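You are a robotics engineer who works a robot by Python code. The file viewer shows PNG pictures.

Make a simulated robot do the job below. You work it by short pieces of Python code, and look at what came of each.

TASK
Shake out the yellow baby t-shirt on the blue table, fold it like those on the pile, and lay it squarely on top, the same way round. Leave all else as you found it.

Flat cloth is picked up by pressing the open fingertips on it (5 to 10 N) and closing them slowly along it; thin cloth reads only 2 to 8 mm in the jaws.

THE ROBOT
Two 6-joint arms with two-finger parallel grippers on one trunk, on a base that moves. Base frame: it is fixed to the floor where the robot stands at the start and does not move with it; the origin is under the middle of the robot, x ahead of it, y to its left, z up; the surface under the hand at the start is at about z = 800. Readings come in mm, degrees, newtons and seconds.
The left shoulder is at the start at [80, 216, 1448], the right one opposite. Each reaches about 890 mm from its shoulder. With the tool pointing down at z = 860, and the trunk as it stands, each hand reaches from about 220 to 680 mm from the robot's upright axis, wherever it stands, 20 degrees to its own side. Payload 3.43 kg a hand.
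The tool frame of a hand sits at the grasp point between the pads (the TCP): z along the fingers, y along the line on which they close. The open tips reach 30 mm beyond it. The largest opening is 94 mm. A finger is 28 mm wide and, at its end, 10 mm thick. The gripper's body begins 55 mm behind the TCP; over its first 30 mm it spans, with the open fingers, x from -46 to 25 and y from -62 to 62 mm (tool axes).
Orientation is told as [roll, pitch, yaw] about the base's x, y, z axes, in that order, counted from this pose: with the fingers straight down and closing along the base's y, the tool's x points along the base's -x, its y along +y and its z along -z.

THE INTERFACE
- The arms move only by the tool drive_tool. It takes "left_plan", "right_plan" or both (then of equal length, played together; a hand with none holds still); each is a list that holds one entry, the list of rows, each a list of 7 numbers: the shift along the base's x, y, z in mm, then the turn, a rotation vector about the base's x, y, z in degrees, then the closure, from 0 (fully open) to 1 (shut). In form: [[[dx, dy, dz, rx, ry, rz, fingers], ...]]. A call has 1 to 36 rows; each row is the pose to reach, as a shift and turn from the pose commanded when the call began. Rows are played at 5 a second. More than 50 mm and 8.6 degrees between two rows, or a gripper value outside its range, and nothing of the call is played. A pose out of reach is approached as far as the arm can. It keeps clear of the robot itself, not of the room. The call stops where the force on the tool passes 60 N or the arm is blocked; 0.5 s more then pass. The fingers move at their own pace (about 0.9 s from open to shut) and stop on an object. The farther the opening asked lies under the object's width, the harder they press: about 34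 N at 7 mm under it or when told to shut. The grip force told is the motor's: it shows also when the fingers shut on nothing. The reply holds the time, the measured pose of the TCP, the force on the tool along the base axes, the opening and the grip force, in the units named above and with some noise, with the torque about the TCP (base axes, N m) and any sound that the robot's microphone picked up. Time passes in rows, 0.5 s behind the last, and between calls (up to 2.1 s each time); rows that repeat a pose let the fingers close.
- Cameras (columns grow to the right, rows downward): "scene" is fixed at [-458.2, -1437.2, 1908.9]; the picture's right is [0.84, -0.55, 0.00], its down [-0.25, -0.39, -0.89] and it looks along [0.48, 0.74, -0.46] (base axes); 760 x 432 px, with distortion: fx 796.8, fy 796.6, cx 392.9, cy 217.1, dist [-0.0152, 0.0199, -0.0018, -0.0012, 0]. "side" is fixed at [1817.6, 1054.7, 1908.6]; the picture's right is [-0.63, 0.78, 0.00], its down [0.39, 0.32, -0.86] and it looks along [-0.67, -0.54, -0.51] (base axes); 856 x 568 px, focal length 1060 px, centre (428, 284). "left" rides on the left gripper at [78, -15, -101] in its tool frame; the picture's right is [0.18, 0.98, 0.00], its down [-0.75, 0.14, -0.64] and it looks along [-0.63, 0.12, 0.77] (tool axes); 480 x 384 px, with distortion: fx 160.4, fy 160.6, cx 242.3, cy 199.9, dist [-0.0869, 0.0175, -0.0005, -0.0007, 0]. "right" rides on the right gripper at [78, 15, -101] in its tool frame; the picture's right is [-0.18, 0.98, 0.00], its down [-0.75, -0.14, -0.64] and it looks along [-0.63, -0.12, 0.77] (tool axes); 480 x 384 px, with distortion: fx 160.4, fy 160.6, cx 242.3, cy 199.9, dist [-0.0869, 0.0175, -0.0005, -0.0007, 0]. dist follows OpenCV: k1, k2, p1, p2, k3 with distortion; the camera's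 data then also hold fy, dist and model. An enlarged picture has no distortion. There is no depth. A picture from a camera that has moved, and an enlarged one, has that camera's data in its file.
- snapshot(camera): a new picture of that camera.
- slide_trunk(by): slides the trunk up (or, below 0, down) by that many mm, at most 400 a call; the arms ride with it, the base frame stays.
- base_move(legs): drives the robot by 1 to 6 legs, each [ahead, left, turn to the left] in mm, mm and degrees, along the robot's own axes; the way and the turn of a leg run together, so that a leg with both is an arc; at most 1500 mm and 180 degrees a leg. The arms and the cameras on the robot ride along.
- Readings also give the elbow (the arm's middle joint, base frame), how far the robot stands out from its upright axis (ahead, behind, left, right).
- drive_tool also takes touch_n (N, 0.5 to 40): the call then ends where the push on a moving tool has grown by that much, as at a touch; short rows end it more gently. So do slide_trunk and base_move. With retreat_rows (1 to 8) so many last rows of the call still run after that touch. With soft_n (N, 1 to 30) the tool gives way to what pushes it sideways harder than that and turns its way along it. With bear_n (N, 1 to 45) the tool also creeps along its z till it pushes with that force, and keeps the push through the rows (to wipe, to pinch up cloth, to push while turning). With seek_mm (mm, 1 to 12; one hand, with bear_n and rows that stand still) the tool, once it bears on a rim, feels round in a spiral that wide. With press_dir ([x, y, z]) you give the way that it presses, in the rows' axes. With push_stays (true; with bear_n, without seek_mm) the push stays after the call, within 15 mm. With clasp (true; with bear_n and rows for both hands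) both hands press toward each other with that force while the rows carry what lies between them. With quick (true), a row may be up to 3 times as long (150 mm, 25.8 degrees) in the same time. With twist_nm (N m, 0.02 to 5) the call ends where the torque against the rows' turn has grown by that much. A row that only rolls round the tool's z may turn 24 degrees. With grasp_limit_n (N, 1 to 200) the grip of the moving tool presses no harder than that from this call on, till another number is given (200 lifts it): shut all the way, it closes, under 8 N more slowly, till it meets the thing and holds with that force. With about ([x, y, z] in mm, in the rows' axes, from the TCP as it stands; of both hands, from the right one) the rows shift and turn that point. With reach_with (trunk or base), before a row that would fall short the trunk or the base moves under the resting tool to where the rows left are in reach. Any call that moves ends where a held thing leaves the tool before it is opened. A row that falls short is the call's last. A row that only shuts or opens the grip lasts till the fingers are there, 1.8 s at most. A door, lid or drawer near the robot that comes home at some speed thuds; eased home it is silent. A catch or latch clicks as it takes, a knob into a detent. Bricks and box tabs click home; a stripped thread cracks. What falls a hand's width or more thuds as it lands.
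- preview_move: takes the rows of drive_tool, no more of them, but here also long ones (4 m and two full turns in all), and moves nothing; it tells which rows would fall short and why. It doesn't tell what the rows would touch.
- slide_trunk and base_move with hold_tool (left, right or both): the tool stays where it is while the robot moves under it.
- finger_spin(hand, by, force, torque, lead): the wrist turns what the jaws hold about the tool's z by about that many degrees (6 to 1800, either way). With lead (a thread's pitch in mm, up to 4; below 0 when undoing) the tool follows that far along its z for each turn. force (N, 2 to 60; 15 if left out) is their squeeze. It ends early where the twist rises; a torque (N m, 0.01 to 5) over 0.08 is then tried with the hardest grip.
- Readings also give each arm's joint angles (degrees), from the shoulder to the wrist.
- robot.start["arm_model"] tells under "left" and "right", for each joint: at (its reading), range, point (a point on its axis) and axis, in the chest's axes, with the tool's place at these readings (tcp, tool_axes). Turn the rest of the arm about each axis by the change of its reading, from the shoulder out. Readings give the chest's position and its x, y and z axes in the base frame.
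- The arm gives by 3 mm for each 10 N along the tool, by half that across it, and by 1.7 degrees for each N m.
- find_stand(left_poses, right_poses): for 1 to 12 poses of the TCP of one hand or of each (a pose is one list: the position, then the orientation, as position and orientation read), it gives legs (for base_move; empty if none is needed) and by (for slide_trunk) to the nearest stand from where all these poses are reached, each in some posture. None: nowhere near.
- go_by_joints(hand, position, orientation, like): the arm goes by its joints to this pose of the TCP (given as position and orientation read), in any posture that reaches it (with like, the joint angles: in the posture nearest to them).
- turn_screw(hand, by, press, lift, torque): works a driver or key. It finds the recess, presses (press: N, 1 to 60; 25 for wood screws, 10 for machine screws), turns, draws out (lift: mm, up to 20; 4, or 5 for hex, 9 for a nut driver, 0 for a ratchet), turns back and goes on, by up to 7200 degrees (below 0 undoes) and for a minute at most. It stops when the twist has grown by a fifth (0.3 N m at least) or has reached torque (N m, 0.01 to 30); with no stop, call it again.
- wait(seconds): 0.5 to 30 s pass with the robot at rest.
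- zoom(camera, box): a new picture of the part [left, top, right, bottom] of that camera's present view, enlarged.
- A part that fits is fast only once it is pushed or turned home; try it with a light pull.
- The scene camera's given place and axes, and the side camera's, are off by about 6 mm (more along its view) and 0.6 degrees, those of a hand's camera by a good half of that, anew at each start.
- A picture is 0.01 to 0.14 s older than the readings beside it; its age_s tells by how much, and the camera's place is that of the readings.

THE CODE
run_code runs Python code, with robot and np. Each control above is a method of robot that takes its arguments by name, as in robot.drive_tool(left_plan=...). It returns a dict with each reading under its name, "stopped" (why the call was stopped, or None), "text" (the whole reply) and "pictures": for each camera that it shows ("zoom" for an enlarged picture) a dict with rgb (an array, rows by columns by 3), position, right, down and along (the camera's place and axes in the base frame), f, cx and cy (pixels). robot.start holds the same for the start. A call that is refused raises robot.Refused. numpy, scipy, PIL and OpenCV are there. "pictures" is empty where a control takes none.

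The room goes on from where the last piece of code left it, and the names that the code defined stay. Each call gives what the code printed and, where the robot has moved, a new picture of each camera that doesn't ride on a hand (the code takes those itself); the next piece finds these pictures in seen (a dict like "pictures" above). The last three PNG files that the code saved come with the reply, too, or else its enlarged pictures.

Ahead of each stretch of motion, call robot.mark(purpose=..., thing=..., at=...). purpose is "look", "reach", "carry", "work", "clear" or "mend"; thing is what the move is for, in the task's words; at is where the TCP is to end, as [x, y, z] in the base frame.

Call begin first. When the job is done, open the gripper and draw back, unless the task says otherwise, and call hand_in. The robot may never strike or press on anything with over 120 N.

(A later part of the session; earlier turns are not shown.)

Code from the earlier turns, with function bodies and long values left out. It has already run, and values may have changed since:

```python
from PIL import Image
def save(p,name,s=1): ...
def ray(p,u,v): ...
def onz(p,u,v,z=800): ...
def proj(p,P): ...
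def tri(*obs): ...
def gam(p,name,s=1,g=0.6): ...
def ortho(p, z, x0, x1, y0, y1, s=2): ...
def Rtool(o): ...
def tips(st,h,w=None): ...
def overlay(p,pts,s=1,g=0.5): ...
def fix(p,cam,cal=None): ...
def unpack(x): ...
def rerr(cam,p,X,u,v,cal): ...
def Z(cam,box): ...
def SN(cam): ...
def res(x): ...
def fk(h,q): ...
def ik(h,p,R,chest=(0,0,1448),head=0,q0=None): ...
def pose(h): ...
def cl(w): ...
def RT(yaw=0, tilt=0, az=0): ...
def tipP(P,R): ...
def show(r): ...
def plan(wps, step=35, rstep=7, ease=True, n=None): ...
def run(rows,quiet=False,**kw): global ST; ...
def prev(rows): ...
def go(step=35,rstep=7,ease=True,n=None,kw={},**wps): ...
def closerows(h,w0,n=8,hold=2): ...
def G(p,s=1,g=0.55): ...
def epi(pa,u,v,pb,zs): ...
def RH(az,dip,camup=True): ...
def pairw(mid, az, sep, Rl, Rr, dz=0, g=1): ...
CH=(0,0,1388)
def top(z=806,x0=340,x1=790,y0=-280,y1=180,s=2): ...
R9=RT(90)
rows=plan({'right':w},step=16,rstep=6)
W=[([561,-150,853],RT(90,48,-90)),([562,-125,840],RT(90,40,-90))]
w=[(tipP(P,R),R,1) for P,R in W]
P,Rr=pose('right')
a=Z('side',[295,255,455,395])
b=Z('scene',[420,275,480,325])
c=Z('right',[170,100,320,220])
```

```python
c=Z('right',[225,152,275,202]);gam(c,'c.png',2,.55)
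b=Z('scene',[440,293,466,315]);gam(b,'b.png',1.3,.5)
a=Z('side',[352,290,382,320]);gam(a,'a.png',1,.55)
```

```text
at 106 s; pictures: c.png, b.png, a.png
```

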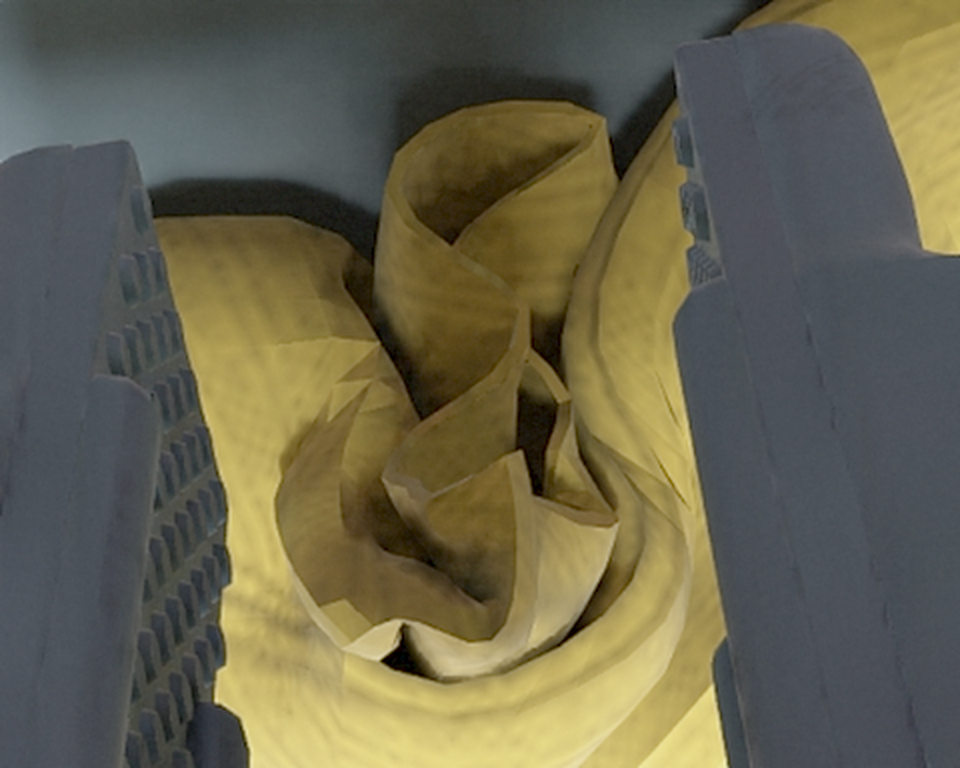

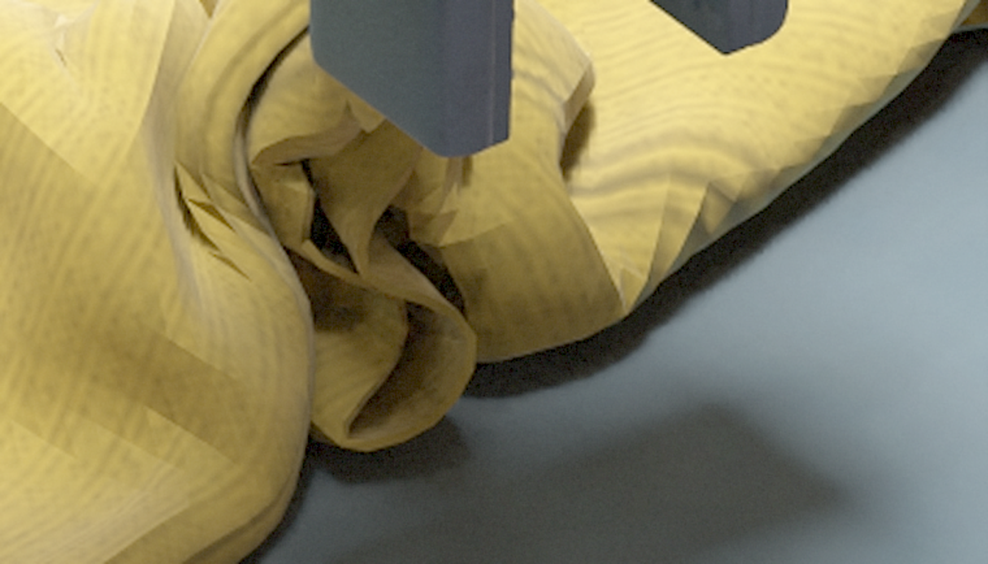

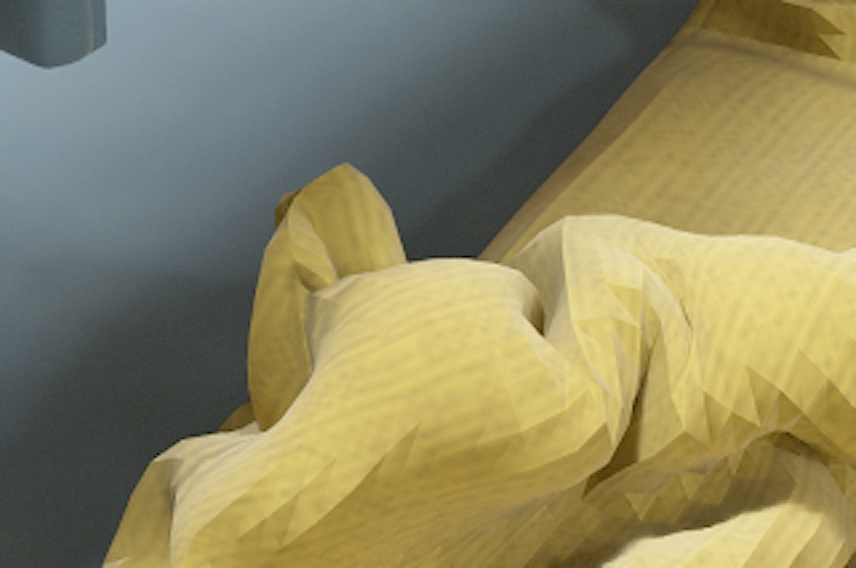

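```python
for nm,(u1,v1),(u2,v2) in (('kink',(603,120),(345,437)),('+x side',(395,165),(475,338)),('junction',(523,320),(360,278)),('b',(565,400),(305,245)),('c',(615,525),(255,160)),('d',(518,452),(350,103)),('shoulder fold',(345,238),(477,360)),('sf2',(385,345),(440,243)),('body edge',(610,200),(310,400))):
    print(nm,tri((c,u1/2,v1/2),(b,u2/1.3,v2/1.3)))
print('top',tri((c,518/2,452/2),(a,345,163)),tri((c,615/2,525/2),(a,345,163)))
Image.fromarray(np.hstack([ortho(c,810,515,590,-175,-110,7),ortho(b,810,515,590,-175,-110,7)])).save('a.png')
```

```text
kink (array([ 535.3, -147.9,  808.9]), [0.4, 0.4])
+x side (array([ 552.7, -151.4,  818.8]), [0.8, 0.8])
junction (array([ 544.3, -138.1,  823.4]), [0.3, 0.3])
b (array([ 541.8, -130.3,  824.8]), [0.4, 0.4])
c (array([ 538.9, -123.3,  834.4]), [0.3, 0.3])
d (array([ 544.3, -138.1,  847.3]), [2.6, 2.6])
shoulder fold (array([ 560.1, -140.6,  807.4]), [0.5, 0.5])
sf2 (array([ 556.3, -138.3,  824.4]), [0.2, 0.2])
body edge (array([ 535.5, -140.6,  810.1]), [0.5, 0.5])
top (array([ 542.9, -140.6,  850.6]), [3.2, 3.2]) (array([ 539.9, -137.6,  852.6]), [1.4, 1.4])
at 106 s; pictures: a.png
```

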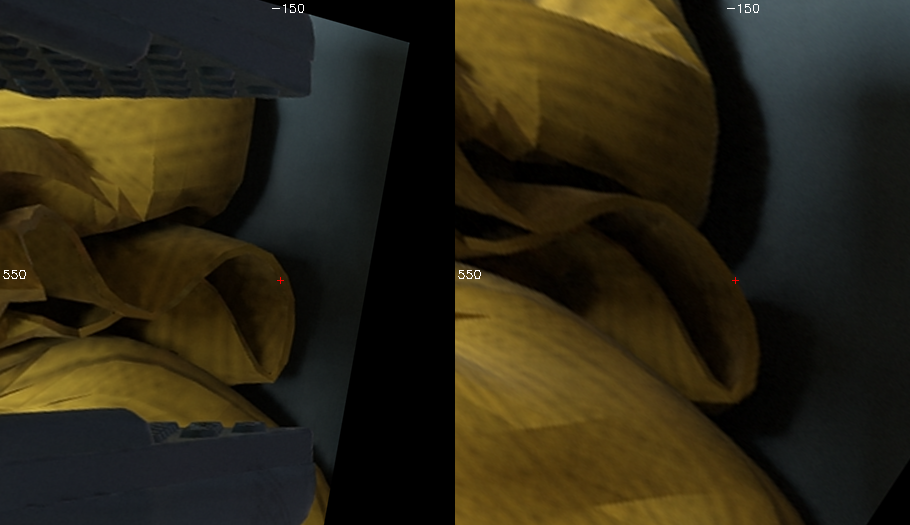

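```python
Rg=RT(102)
robot.mark(purpose='reach',thing='yellow baby t-shirt, right cuff corner',at=[547,-156,836])
go(right=[(tipP([548.5,-162,835],Rg),Rg,cl(29)),(tipP([547.5,-158,815],Rg),Rg,cl(29)),(tipP([547,-155.5,807],Rg),Rg,cl(29))],step=15,kw=dict(quiet=True))
b=Z('scene',[432,290,472,320]);gam(b,'b.png',1.3,.5)
c=Z('right',[200,130,290,202]);gam(c,'c.png',2,.45)
r=run({'right':closerows('right',29,4,3)})
b=Z('scene',[432,290,472,320]);gam(b,'a.png',1.3,.5)
```

```text
stopped: None t 110.4
left [374.4  66.4 842.1] [-25.1, -0.2, 89.8] tip [386.9  66.4 815.4] F [-0.3, 0.3, 0.6] w 2.0 g 33.9 q [-36.0, -16.0, 0.0, 112.0, -15.0, -76.0, 127.0]
right [ 547.1 -155.3  836.3] [0.3, 0.0, 102.2] tip [ 546.9 -155.3  806.8] F [0.5, 0.5, -0.9] w 1.6 g 34.1 q [-7.0, 19.0, 0.0, 75.0, 0.0, -94.0, -95.0]
chest [0.2, -0.0, 1388.8] [-0.0, -0.3, -0.2] []
at 110 s; pictures: scene, side, b.png, c.png, a.png
```

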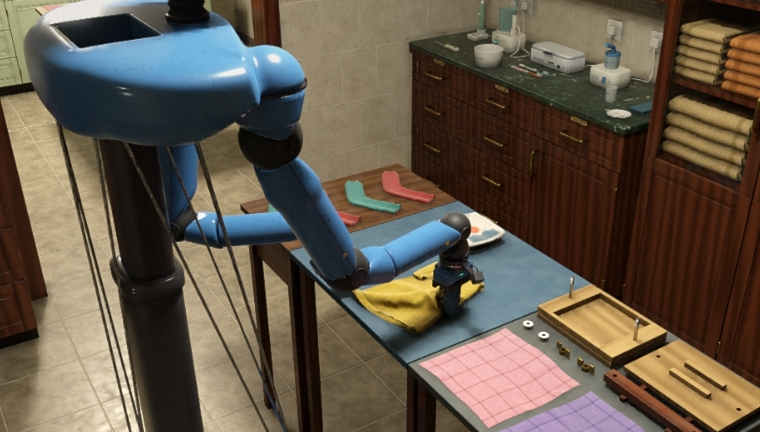

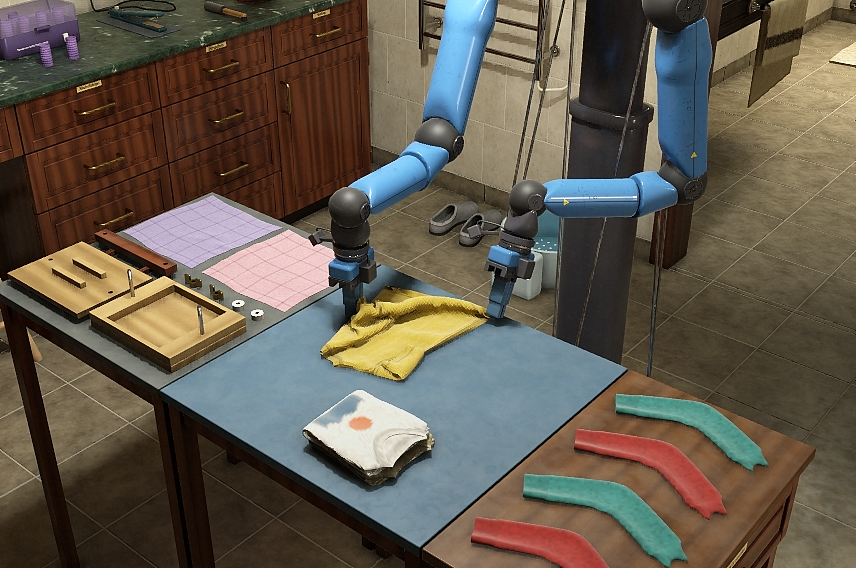

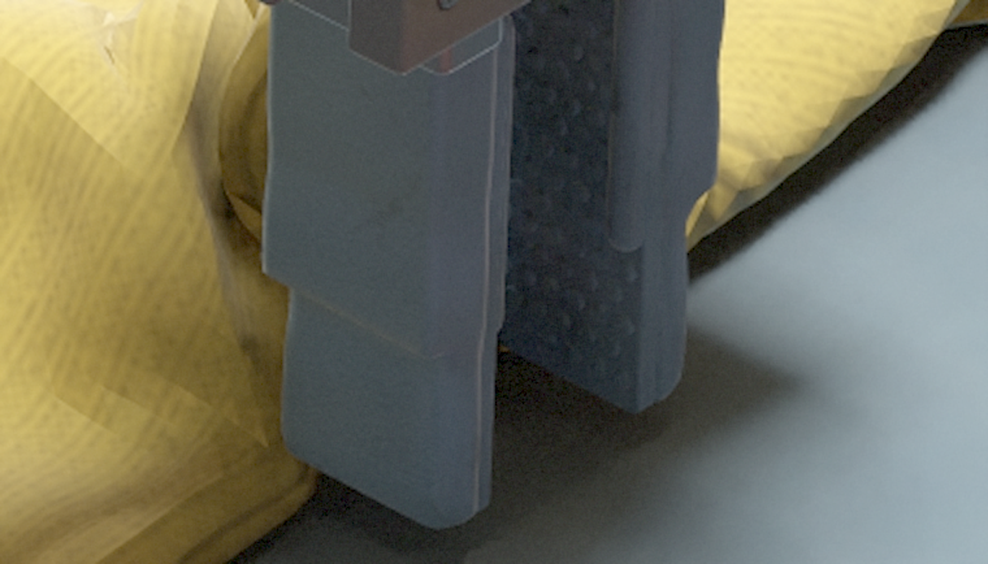

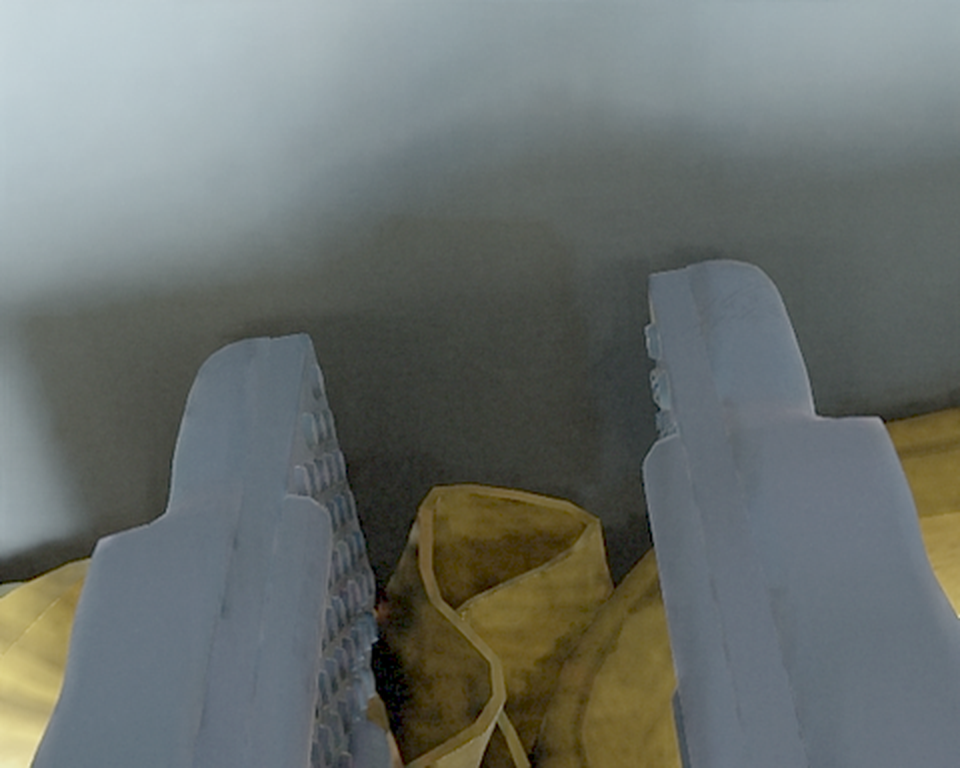

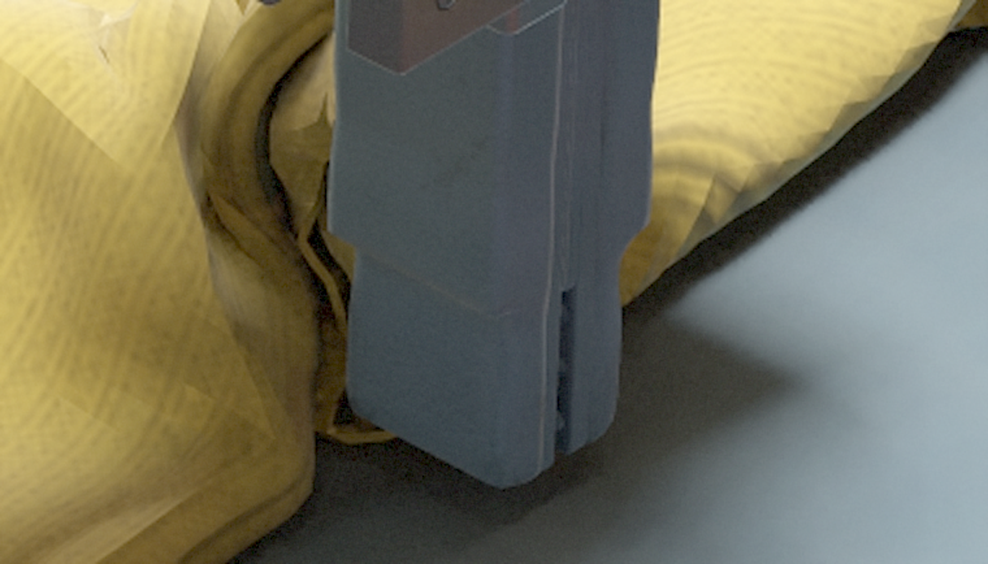

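```python
robot.mark(purpose='work',thing='yellow baby t-shirt, pull out the right sleeve',at=[585,-225,868])
r=go(right=[(tipP([552,-172,820],Rg),Rg,1),(tipP([585,-225,838],R9),R9,1)],step=14,rstep=4)
a=Z('side',[295,255,455,395]);b=Z('scene',[420,265,510,335]);c=Z('right',[170,100,320,220])
gam(a,'a.png',1.3,.8);gam(b,'b.png',1.5,.6);gam(c,'c.png',2,.6)
```

```text
stopped: None t 112.4
left [374.5  66.3 842.1] [-25.1, -0.2, 89.8] tip [387.   66.3 815.4] F [-0.4, 0.2, 0.7] w 2.0 g 34.1 q [-36.0, -16.0, 0.0, 112.0, -15.0, -76.0, 127.0]
right [ 585.2 -224.9  867.6] [0.1, -0.1, 89.7] tip [ 585.1 -224.8  838.1] F [-1.5, 0.5, -0.8] w 1.6 g 33.7 q [1.0, 25.0, 0.0, 71.0, 0.0, -96.0, -91.0]
chest [0.4, -0.2, 1388.8] [-0.0, -0.3, -0.2] []
at 112 s; pictures: scene, side, a.png, b.png, c.png
```

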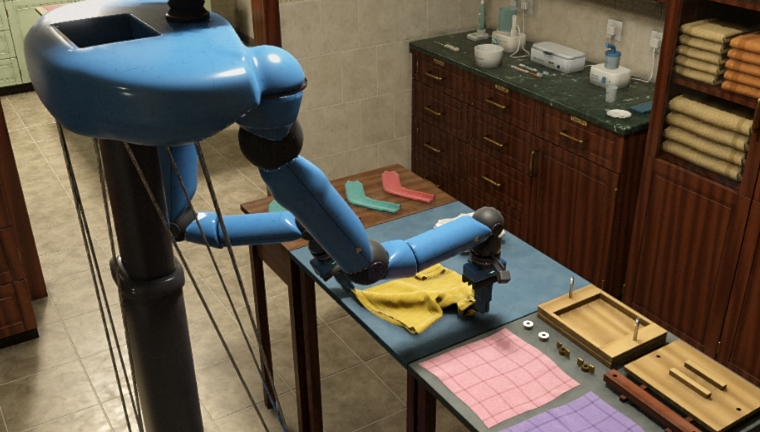

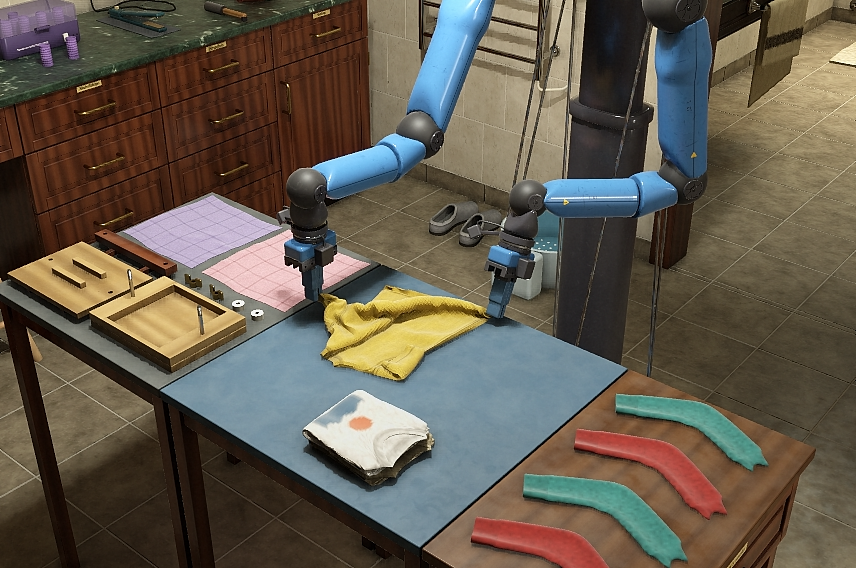

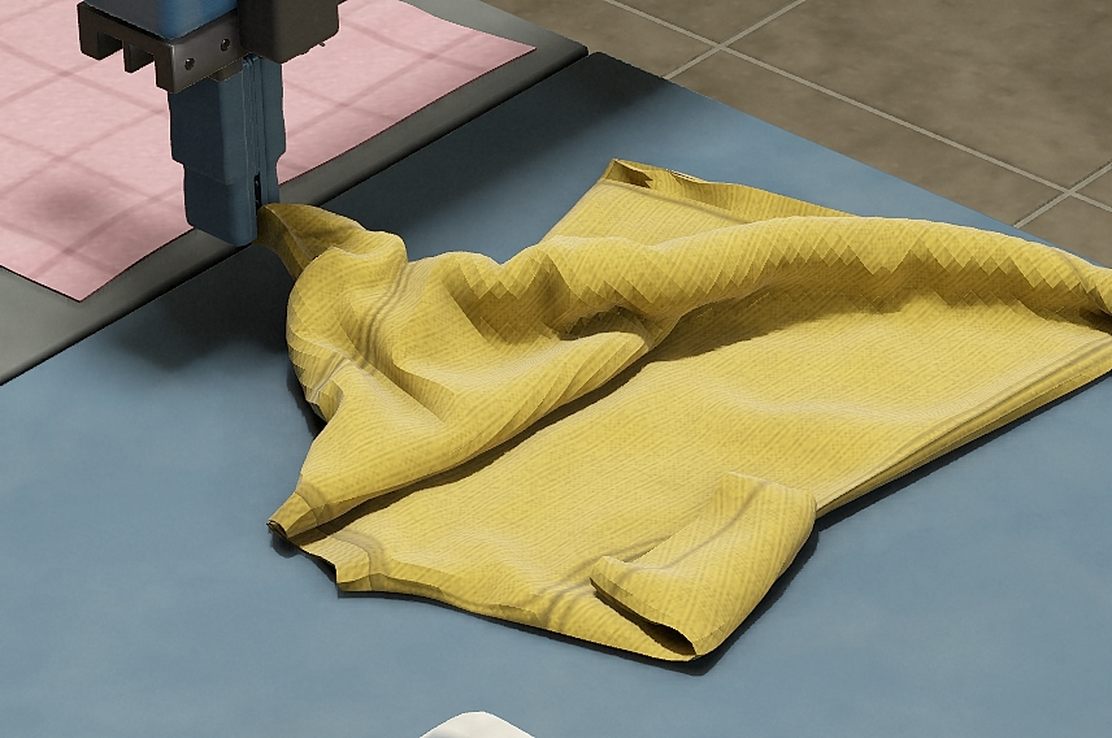

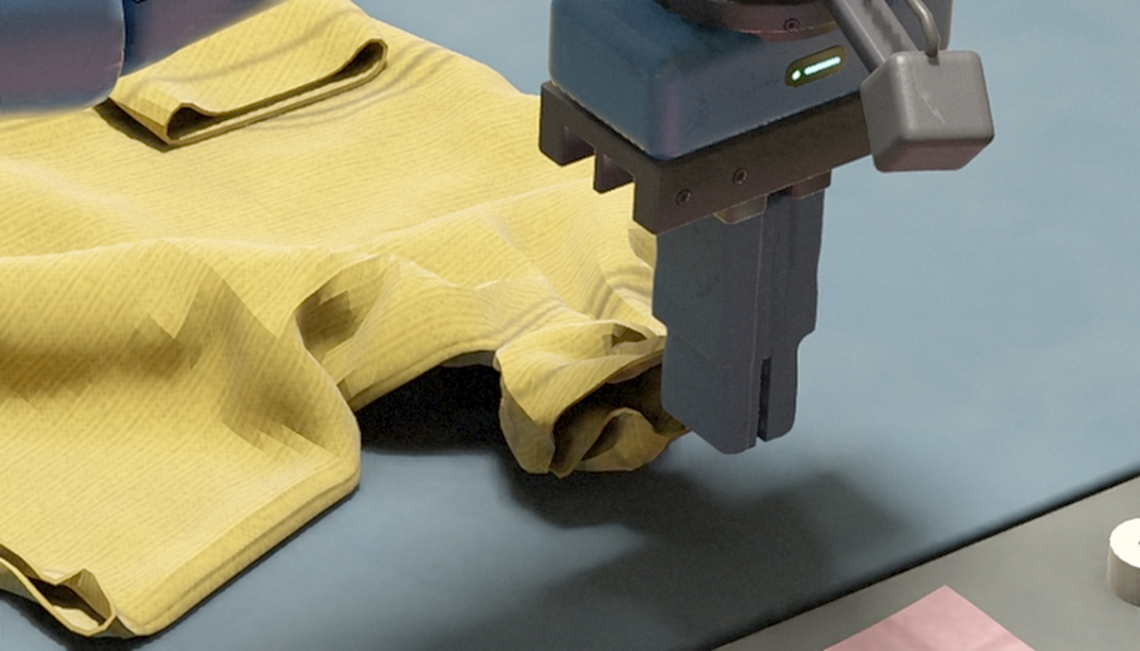

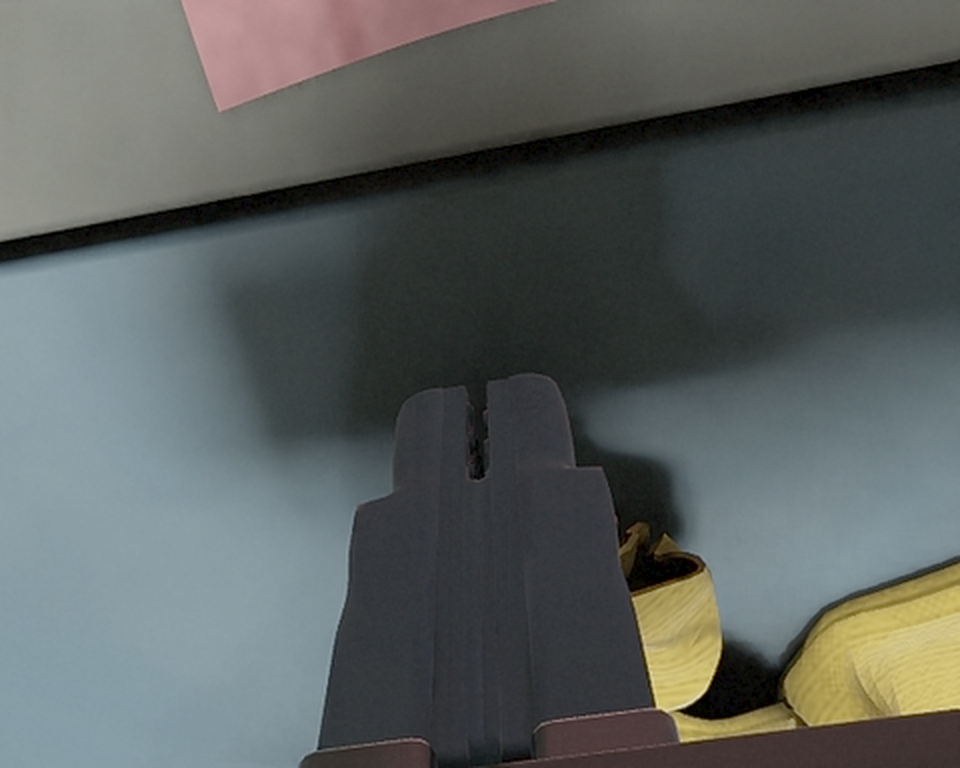

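```python
P,Rl=pose('left')
robot.mark(purpose='clear',thing='yellow baby t-shirt, left hem corner',at=(P+[-10,12,35]).round().tolist())
run({'left':np.array([[0,0,0,0,0,0,cl(16)],[0,2,1,0,0,0,cl(20)],[-2,8,3,0,0,0,cl(20)],[-6,14,14,0,0,0,cl(22)],[-4,14,40,0,0,0,cl(26)]])},quiet=True)
Rh=RT(-5,12,-10)
w=[(tipP([480,50,895],RT(50,18,0)),RT(50,18,0),cl(30)),(tipP([622,-5,868],Rh),Rh,cl(32))]
print(ik('left',*w[-1][:2],chest=CH))
rows=plan({'left':w});prev(rows)
robot.mark(purpose='reach',thing='yellow baby t-shirt, left cuff',at=w[-1][0].round().tolist())
r=run(rows)
a=Z('side',[365,335,430,385]);b=Z('scene',[405,255,455,290]);c=Z('left',[170,90,330,218])
gam(a,'a.png',1.3,.7);gam(b,'b.png',1.5,.6);gam(c,'c.png',2,.7)
```

```text
(array([-23.,  31.,   0.,  66.,  -3., -85.,  18.]), 0.0, array([ 280.,  130., 1097.]))
{'left': 15} every row is in reach
stopped: None t 117.9
left [616.5  -4.4 896.1] [-0.8, -11.7, -4.8] tip [622.4  -5.3 867.2] F [-1.4, 0.6, 0.6] w 31.9 g 0.1 q [-23.0, 31.0, 0.0, 65.0, -3.0, -85.0, 18.0]
right [ 585.5 -224.9  867. ] [0.1, -0.1, 89.7] tip [ 585.4 -224.8  837.5] F [-1.1, -0.2, -0.5] w 1.6 g 33.8 q [1.0, 25.0, 0.0, 71.0, 0.0, -96.0, -91.0]
chest [0.7, -0.2, 1388.8] [-0.0, -0.3, -0.2] []
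at 118 s; pictures: scene, side, a.png, b.png, c.png
```

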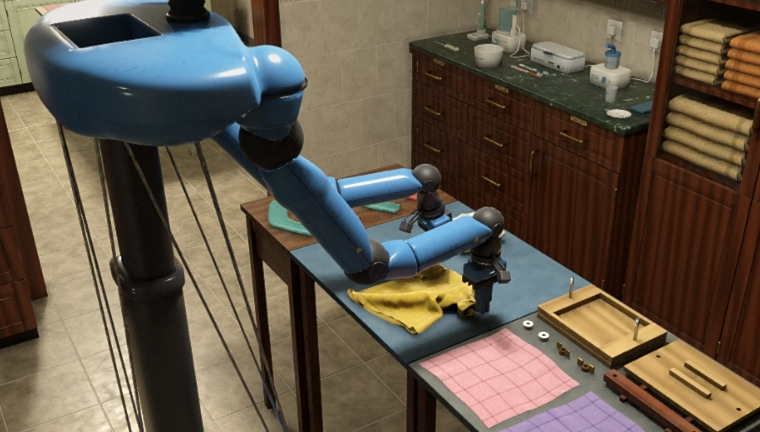

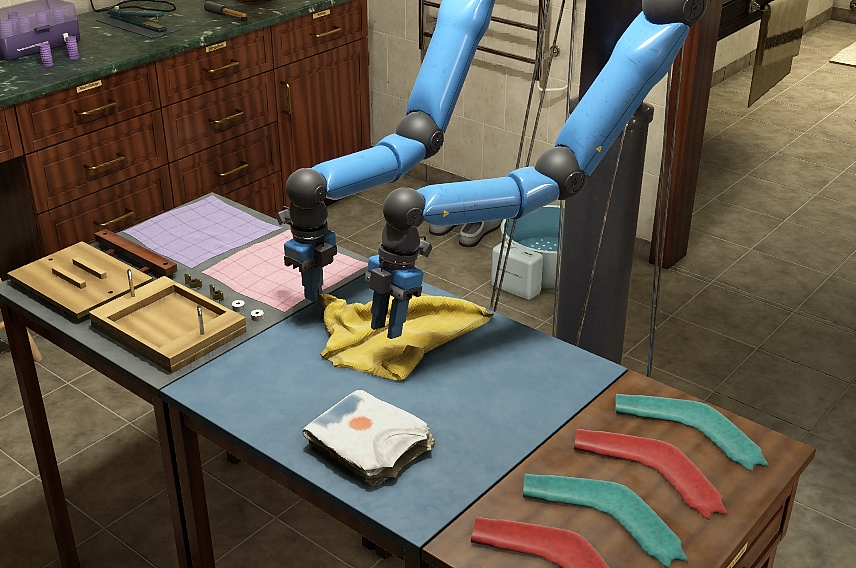

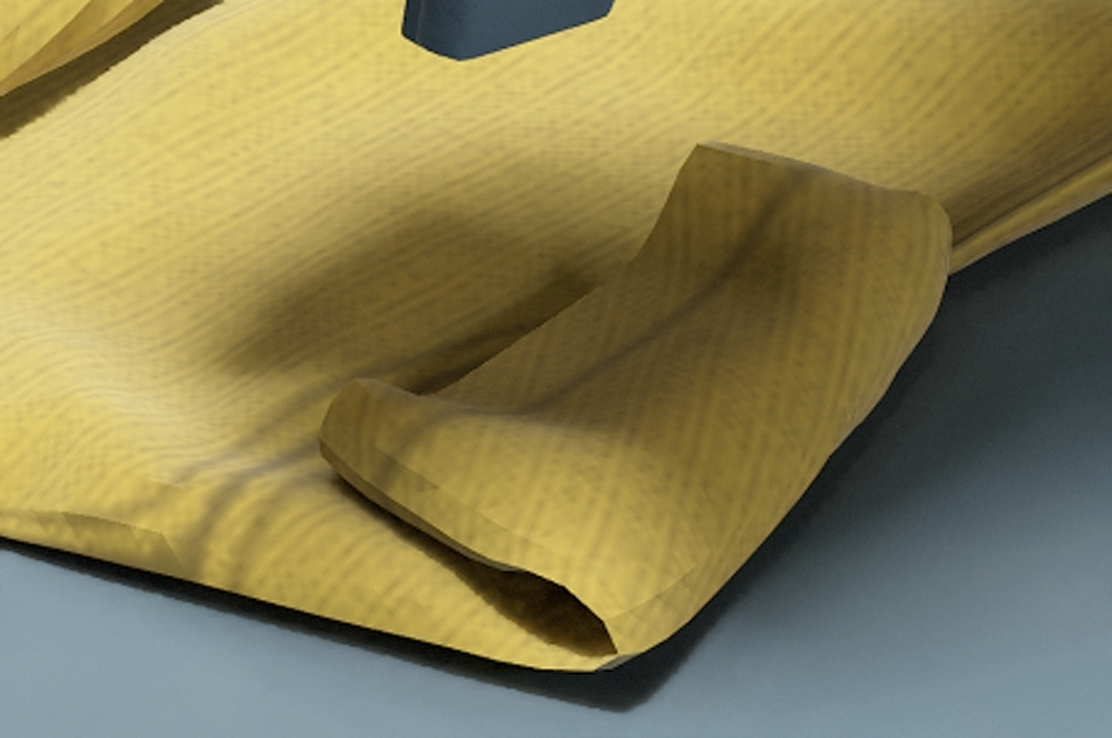

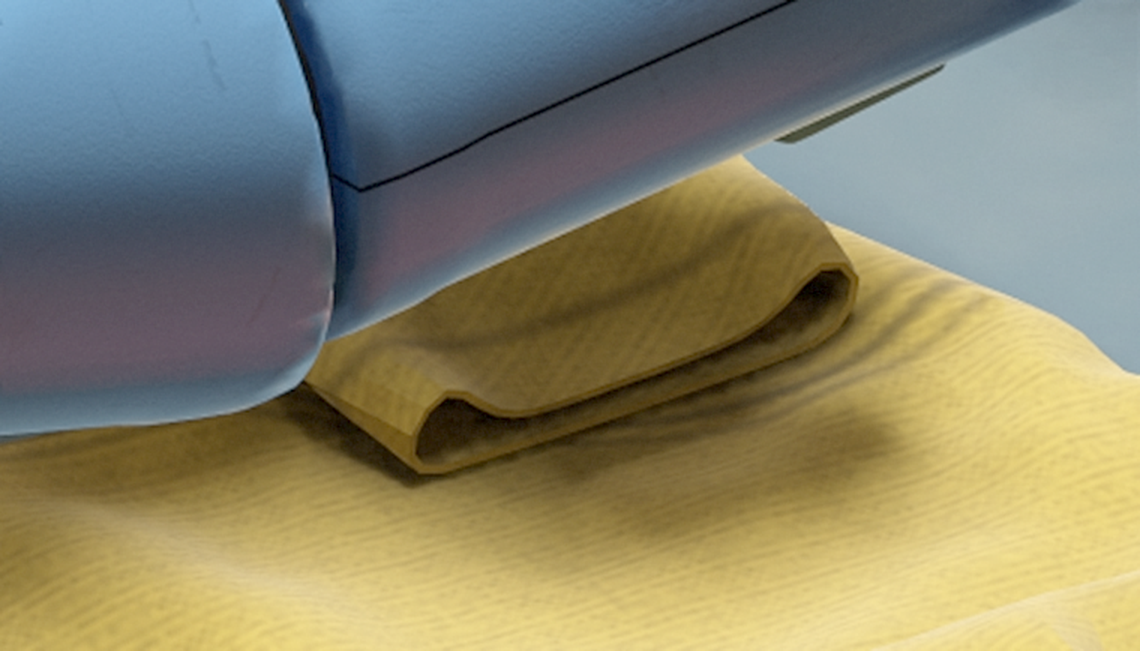

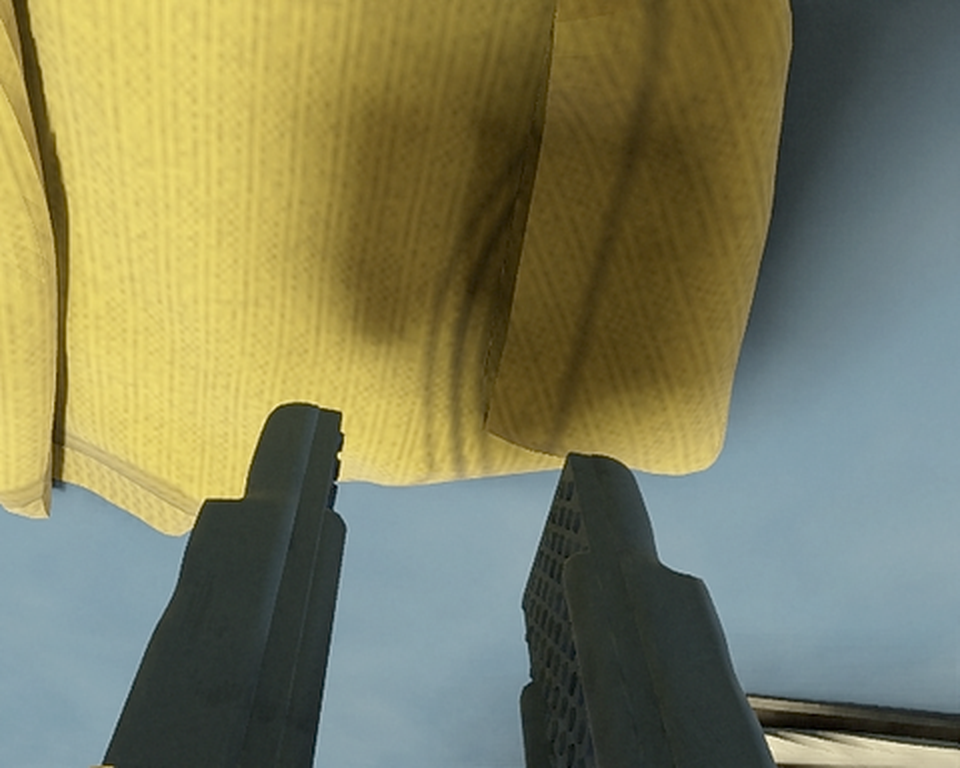

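```python
print('loop top',tri((a,360/1.3,378/1.3),(b,828/1.5,264/1.5)))
print('loop end',tri((a,320/1.3,440/1.3),(b,857/1.5,285/1.5)), tri((a,320/1.3,440/1.3),(c,486/2,428/2)))
print('under top',tri((a,700/1.3,143/1.3),(b,455/1.5,393/1.5)))
print('valley',tri((a,430/1.3,395/1.3),(b,755/1.5,325/1.5)))
print('seam top',tri((a,205/1.3,560/1.3),(c,462/2,470/2)))
print('fold corner',tri((a,610/1.3,668/1.3),(c,712/2,468/2)))
for z in (804,808,812): print(z,onz(b,800/1.5,355/1.5,z).round(1),onz(b,425/1.5,472/1.5,z).round(1))
Image.fromarray(np.hstack([ortho(c,815,570,690,-50,70,6),ortho(a,815,570,690,-50,70,6)])).save('a.png')
```

```text
loop top (array([640.3,   3.6, 819.5]), [0.6, 0.6])
loop end (array([646.6,   3.5, 813.8]), [0.2, 0.2]) (array([646.6,   4. , 813.7]), [0.6, 0.6])
under top (array([575.4,   3.3, 820.2]), [0.7, 0.7])
valley (array([629.4,   5.6, 812. ]), [0.4, 0.4])
seam top (array([665.5,   1.3, 805.1]), [0.2, 0.2])
fold corner (array([654.6,  57.1, 808.2]), [0.6, 0.6])
804 [638.1   5.5 804. ] [575.4   9.1 804. ]
808 [6.341e+02 3.000e-01 8.080e+02] [571.6   3.9 808. ]
812 [630.1  -4.9 812. ] [567.9  -1.3 812. ]
at 118 s; pictures: a.png
```

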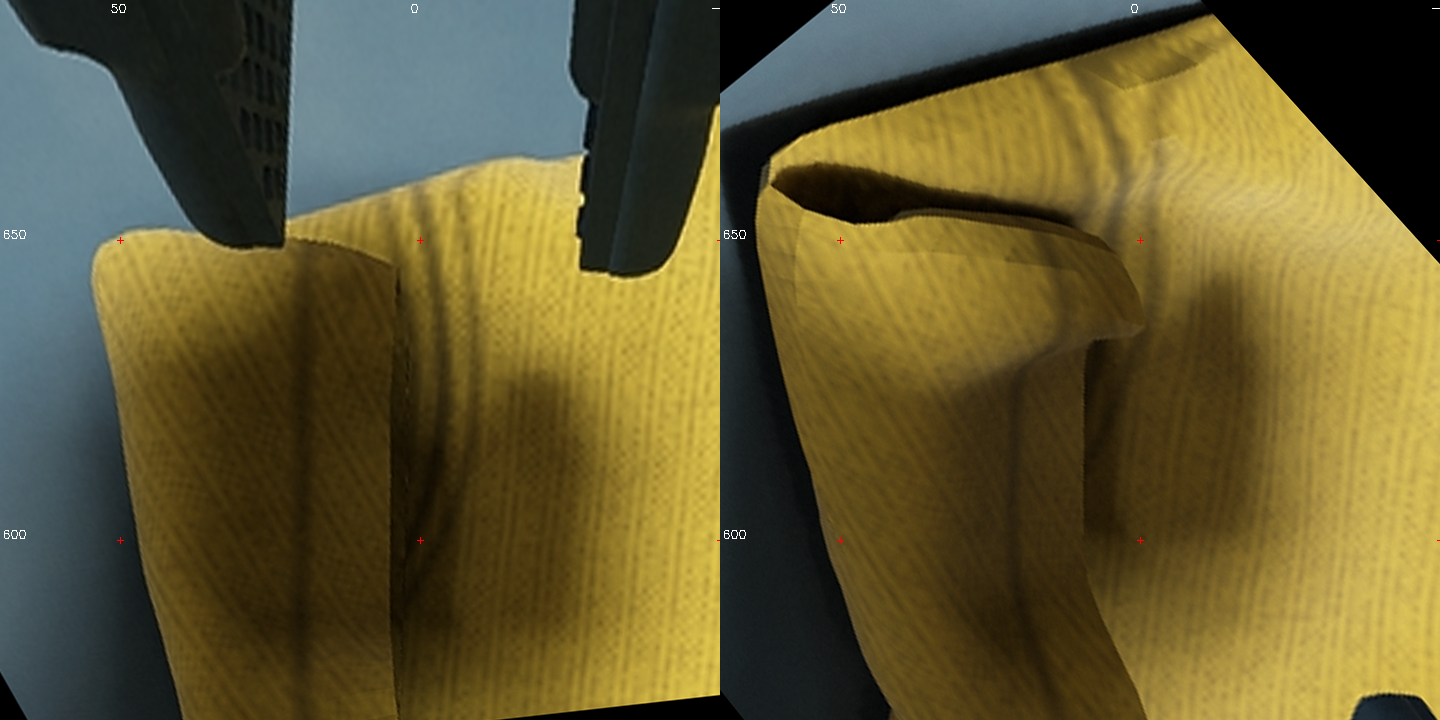

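```python
Rg=RT(0,7,25)
print(ik('left',tipP([636,14,806.5],Rg),Rg,chest=CH))
robot.mark(purpose='reach',thing='yellow baby t-shirt, left cuff',at=tipP([636,28,807],Rg).round().tolist())
go(left=[(tipP([634,10,835],Rg),Rg,cl(34)),(tipP([636,13,815],Rg),Rg,cl(34)),(tipP([636,13,806.5],Rg),Rg,cl(34))],step=14)
c=Z('left',[190,110,310,206]);gam(c,'c.png',2,.6)
def scoop(h,w0,d,n=6,hold=3,frac=1.0,dz=0):
    d=np.array(d,float);rows=[]
    for k in list(range(1,n+1))+[n]*hold:
        s=k/n;rows.append([*(d*(w0-4)/2*s*frac+[0,0,dz*s]),0,0,0,cl(w0*(1-s))])
    return np.array(rows)
r=run({'left':scoop('left',34,[0,1,0],frac=0.9)})
a=Z('side',[365,335,430,385]);gam(a,'a.png',1.3,.6)
c=Z('left',[190,110,310,206]);gam(c,'b.png',2,.6)
```

```text
(array([-22.,  42.,   0.,  36.,  -5., -73.,  23.]), 0.0, array([ 330.,  115., 1143.]))
stopped: None t 120.1
left [632.4  12.2 836. ] [2.7, -6.5, 0.0] tip [635.7  13.6 806.7] F [0.0, -0.1, 1.4] w 32.9 g 0.0 q [-22.0, 41.0, 0.0, 37.0, -5.0, -73.0, 23.0]
right [ 585.4 -224.9  867.2] [0.1, -0.1, 89.7] tip [ 585.3 -224.8  837.7] F [-1.1, -0.2, -0.5] w 1.6 g 34.3 q [1.0, 25.0, 0.0, 71.0, 0.0, -96.0, -91.0]
chest [0.4, -0.1, 1388.8] [-0.0, -0.3, -0.2] []
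stopped: None t 122.0
left [632.   25.2 836.2] [2.4, -6.7, -0.4] tip [635.4  26.4 806.9] F [0.1, -1.0, 0.3] w 4.5 g 9.1 q [-21.0, 39.0, 0.0, 41.0, -5.0, -75.0, 22.0]
right [ 585.4 -224.9  867.2] [0.1, -0.1, 89.7] tip [ 585.3 -224.8  837.7] F [-1.1, -0.2, -0.4] w 1.6 g 34.9 q [1.0, 25.0, 0.0, 71.0, 0.0, -96.0, -91.0]
chest [0.4, -0.1, 1388.8] [-0.0, -0.3, -0.2] []
at 122 s; pictures: scene, side, c.png, a.png, b.png
```

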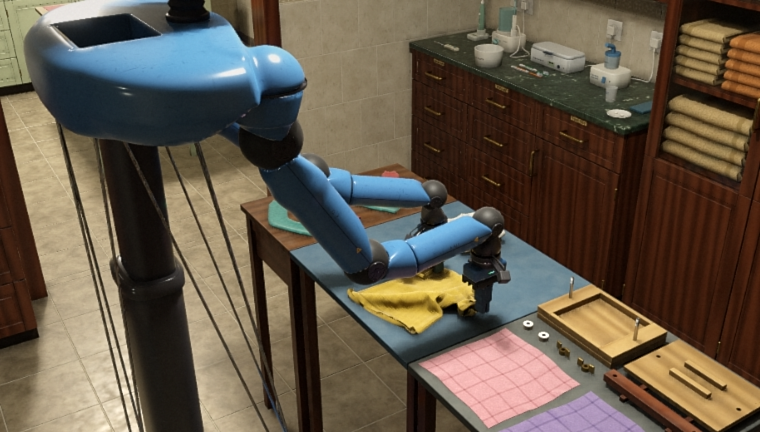

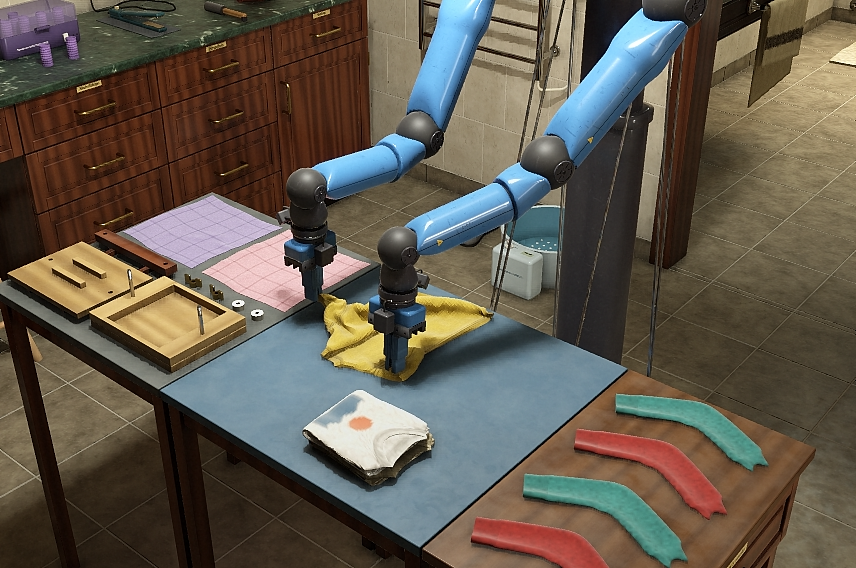

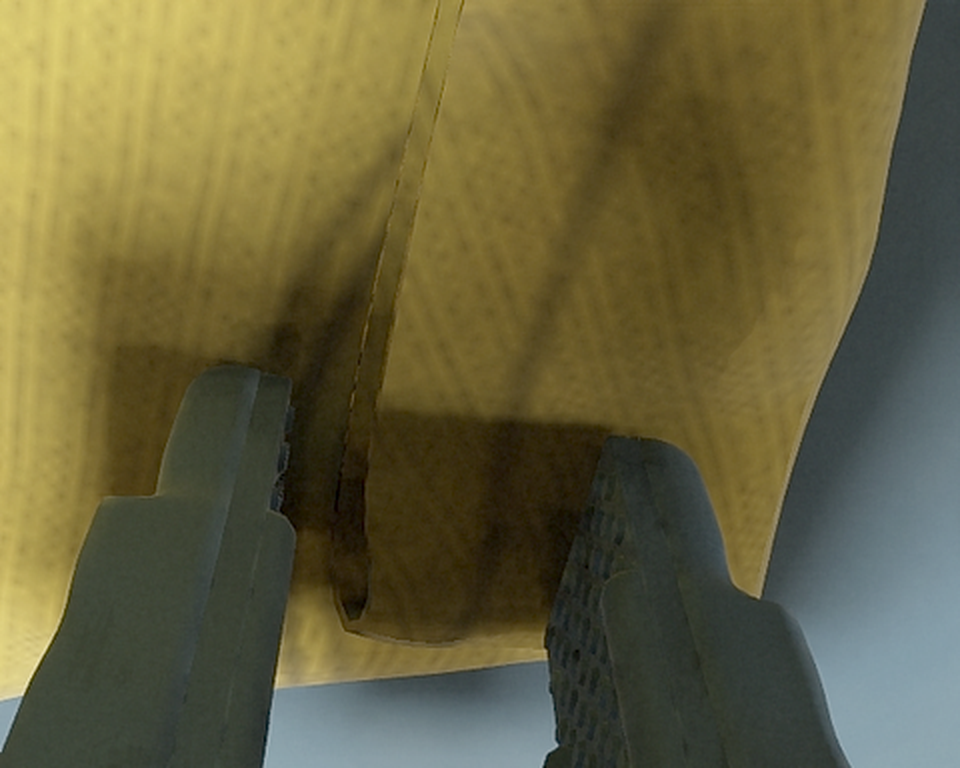

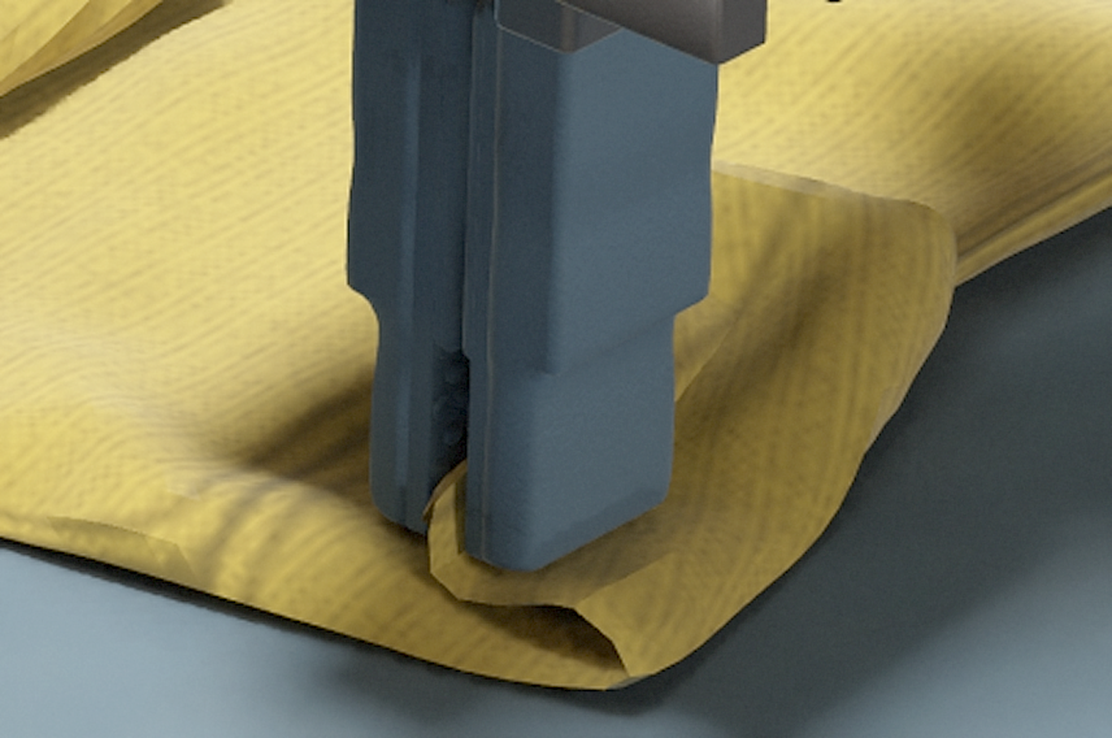

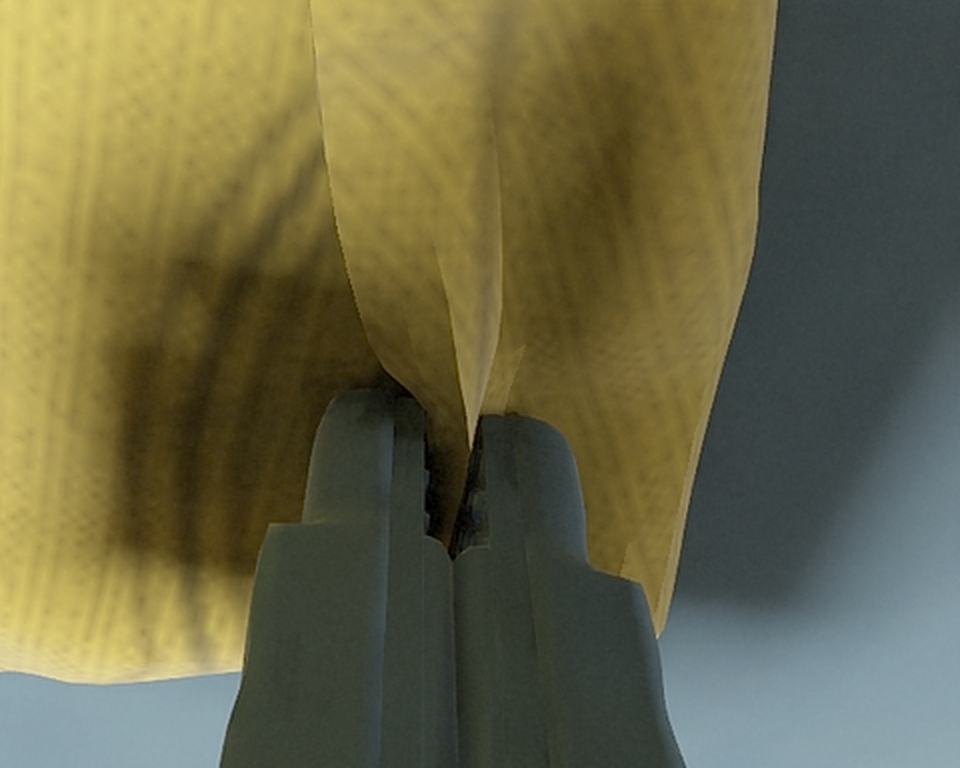

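```python
Ra=RT(0,12,0);Rb=RT(0,22,0);Rc=RT(90,10,0);Rd=RT(90,22,0)
wl=[(tipP([634,42,835],Rg),Rg,1),(tipP([620,100,880],Ra),Ra,1),(tipP([590,160,945],Rb),Rb,1)]
wr=[(tipP([587,-224,846],R9),R9,1),(tipP([592,-222,882],Rc),Rc,1),(tipP([590,-218,945],Rd),Rd,1)]
rows=plan({'left':wl,'right':wr},step=18,rstep=5);prev(rows)
robot.mark(purpose='work',thing='yellow baby t-shirt, spread by both cuffs',at=wl[-1][0].round().tolist())
r=run(rows)
a=Z('side',[290,230,510,390]);b=Z('scene',[350,200,520,340])
gam(a,'a.png',1.3,.7);gam(b,'b.png',1.5,.6)
Image.fromarray(np.hstack([G(SN('right'),1.6,.8),G(SN('left'),1.6,.8)])).save('c.png')
```

```text
{'left': 13, 'right': 13} every row is in reach
stopped: None t 125.1
left [579.3 160.4 972.6] [0.0, -22.0, 0.3] tip [590.4 160.5 945.2] F [-1.0, -0.3, -0.8] w 4.5 g 8.4 q [-8.0, 15.0, 0.0, 103.0, -3.0, -96.0, 7.0]
right [ 578.1 -217.7  972.5] [-22.2, 0.4, 90.1] tip [ 589.2 -217.9  945.2] F [0.5, -0.5, 0.4] w 1.6 g 34.3 q [0.0, 14.0, 0.0, 104.0, -0.0, -96.0, -90.0]
chest [0.4, -0.0, 1388.8] [-0.0, -0.3, -0.2] []
at 126 s; pictures: scene, side, a.png, b.png, c.png
```

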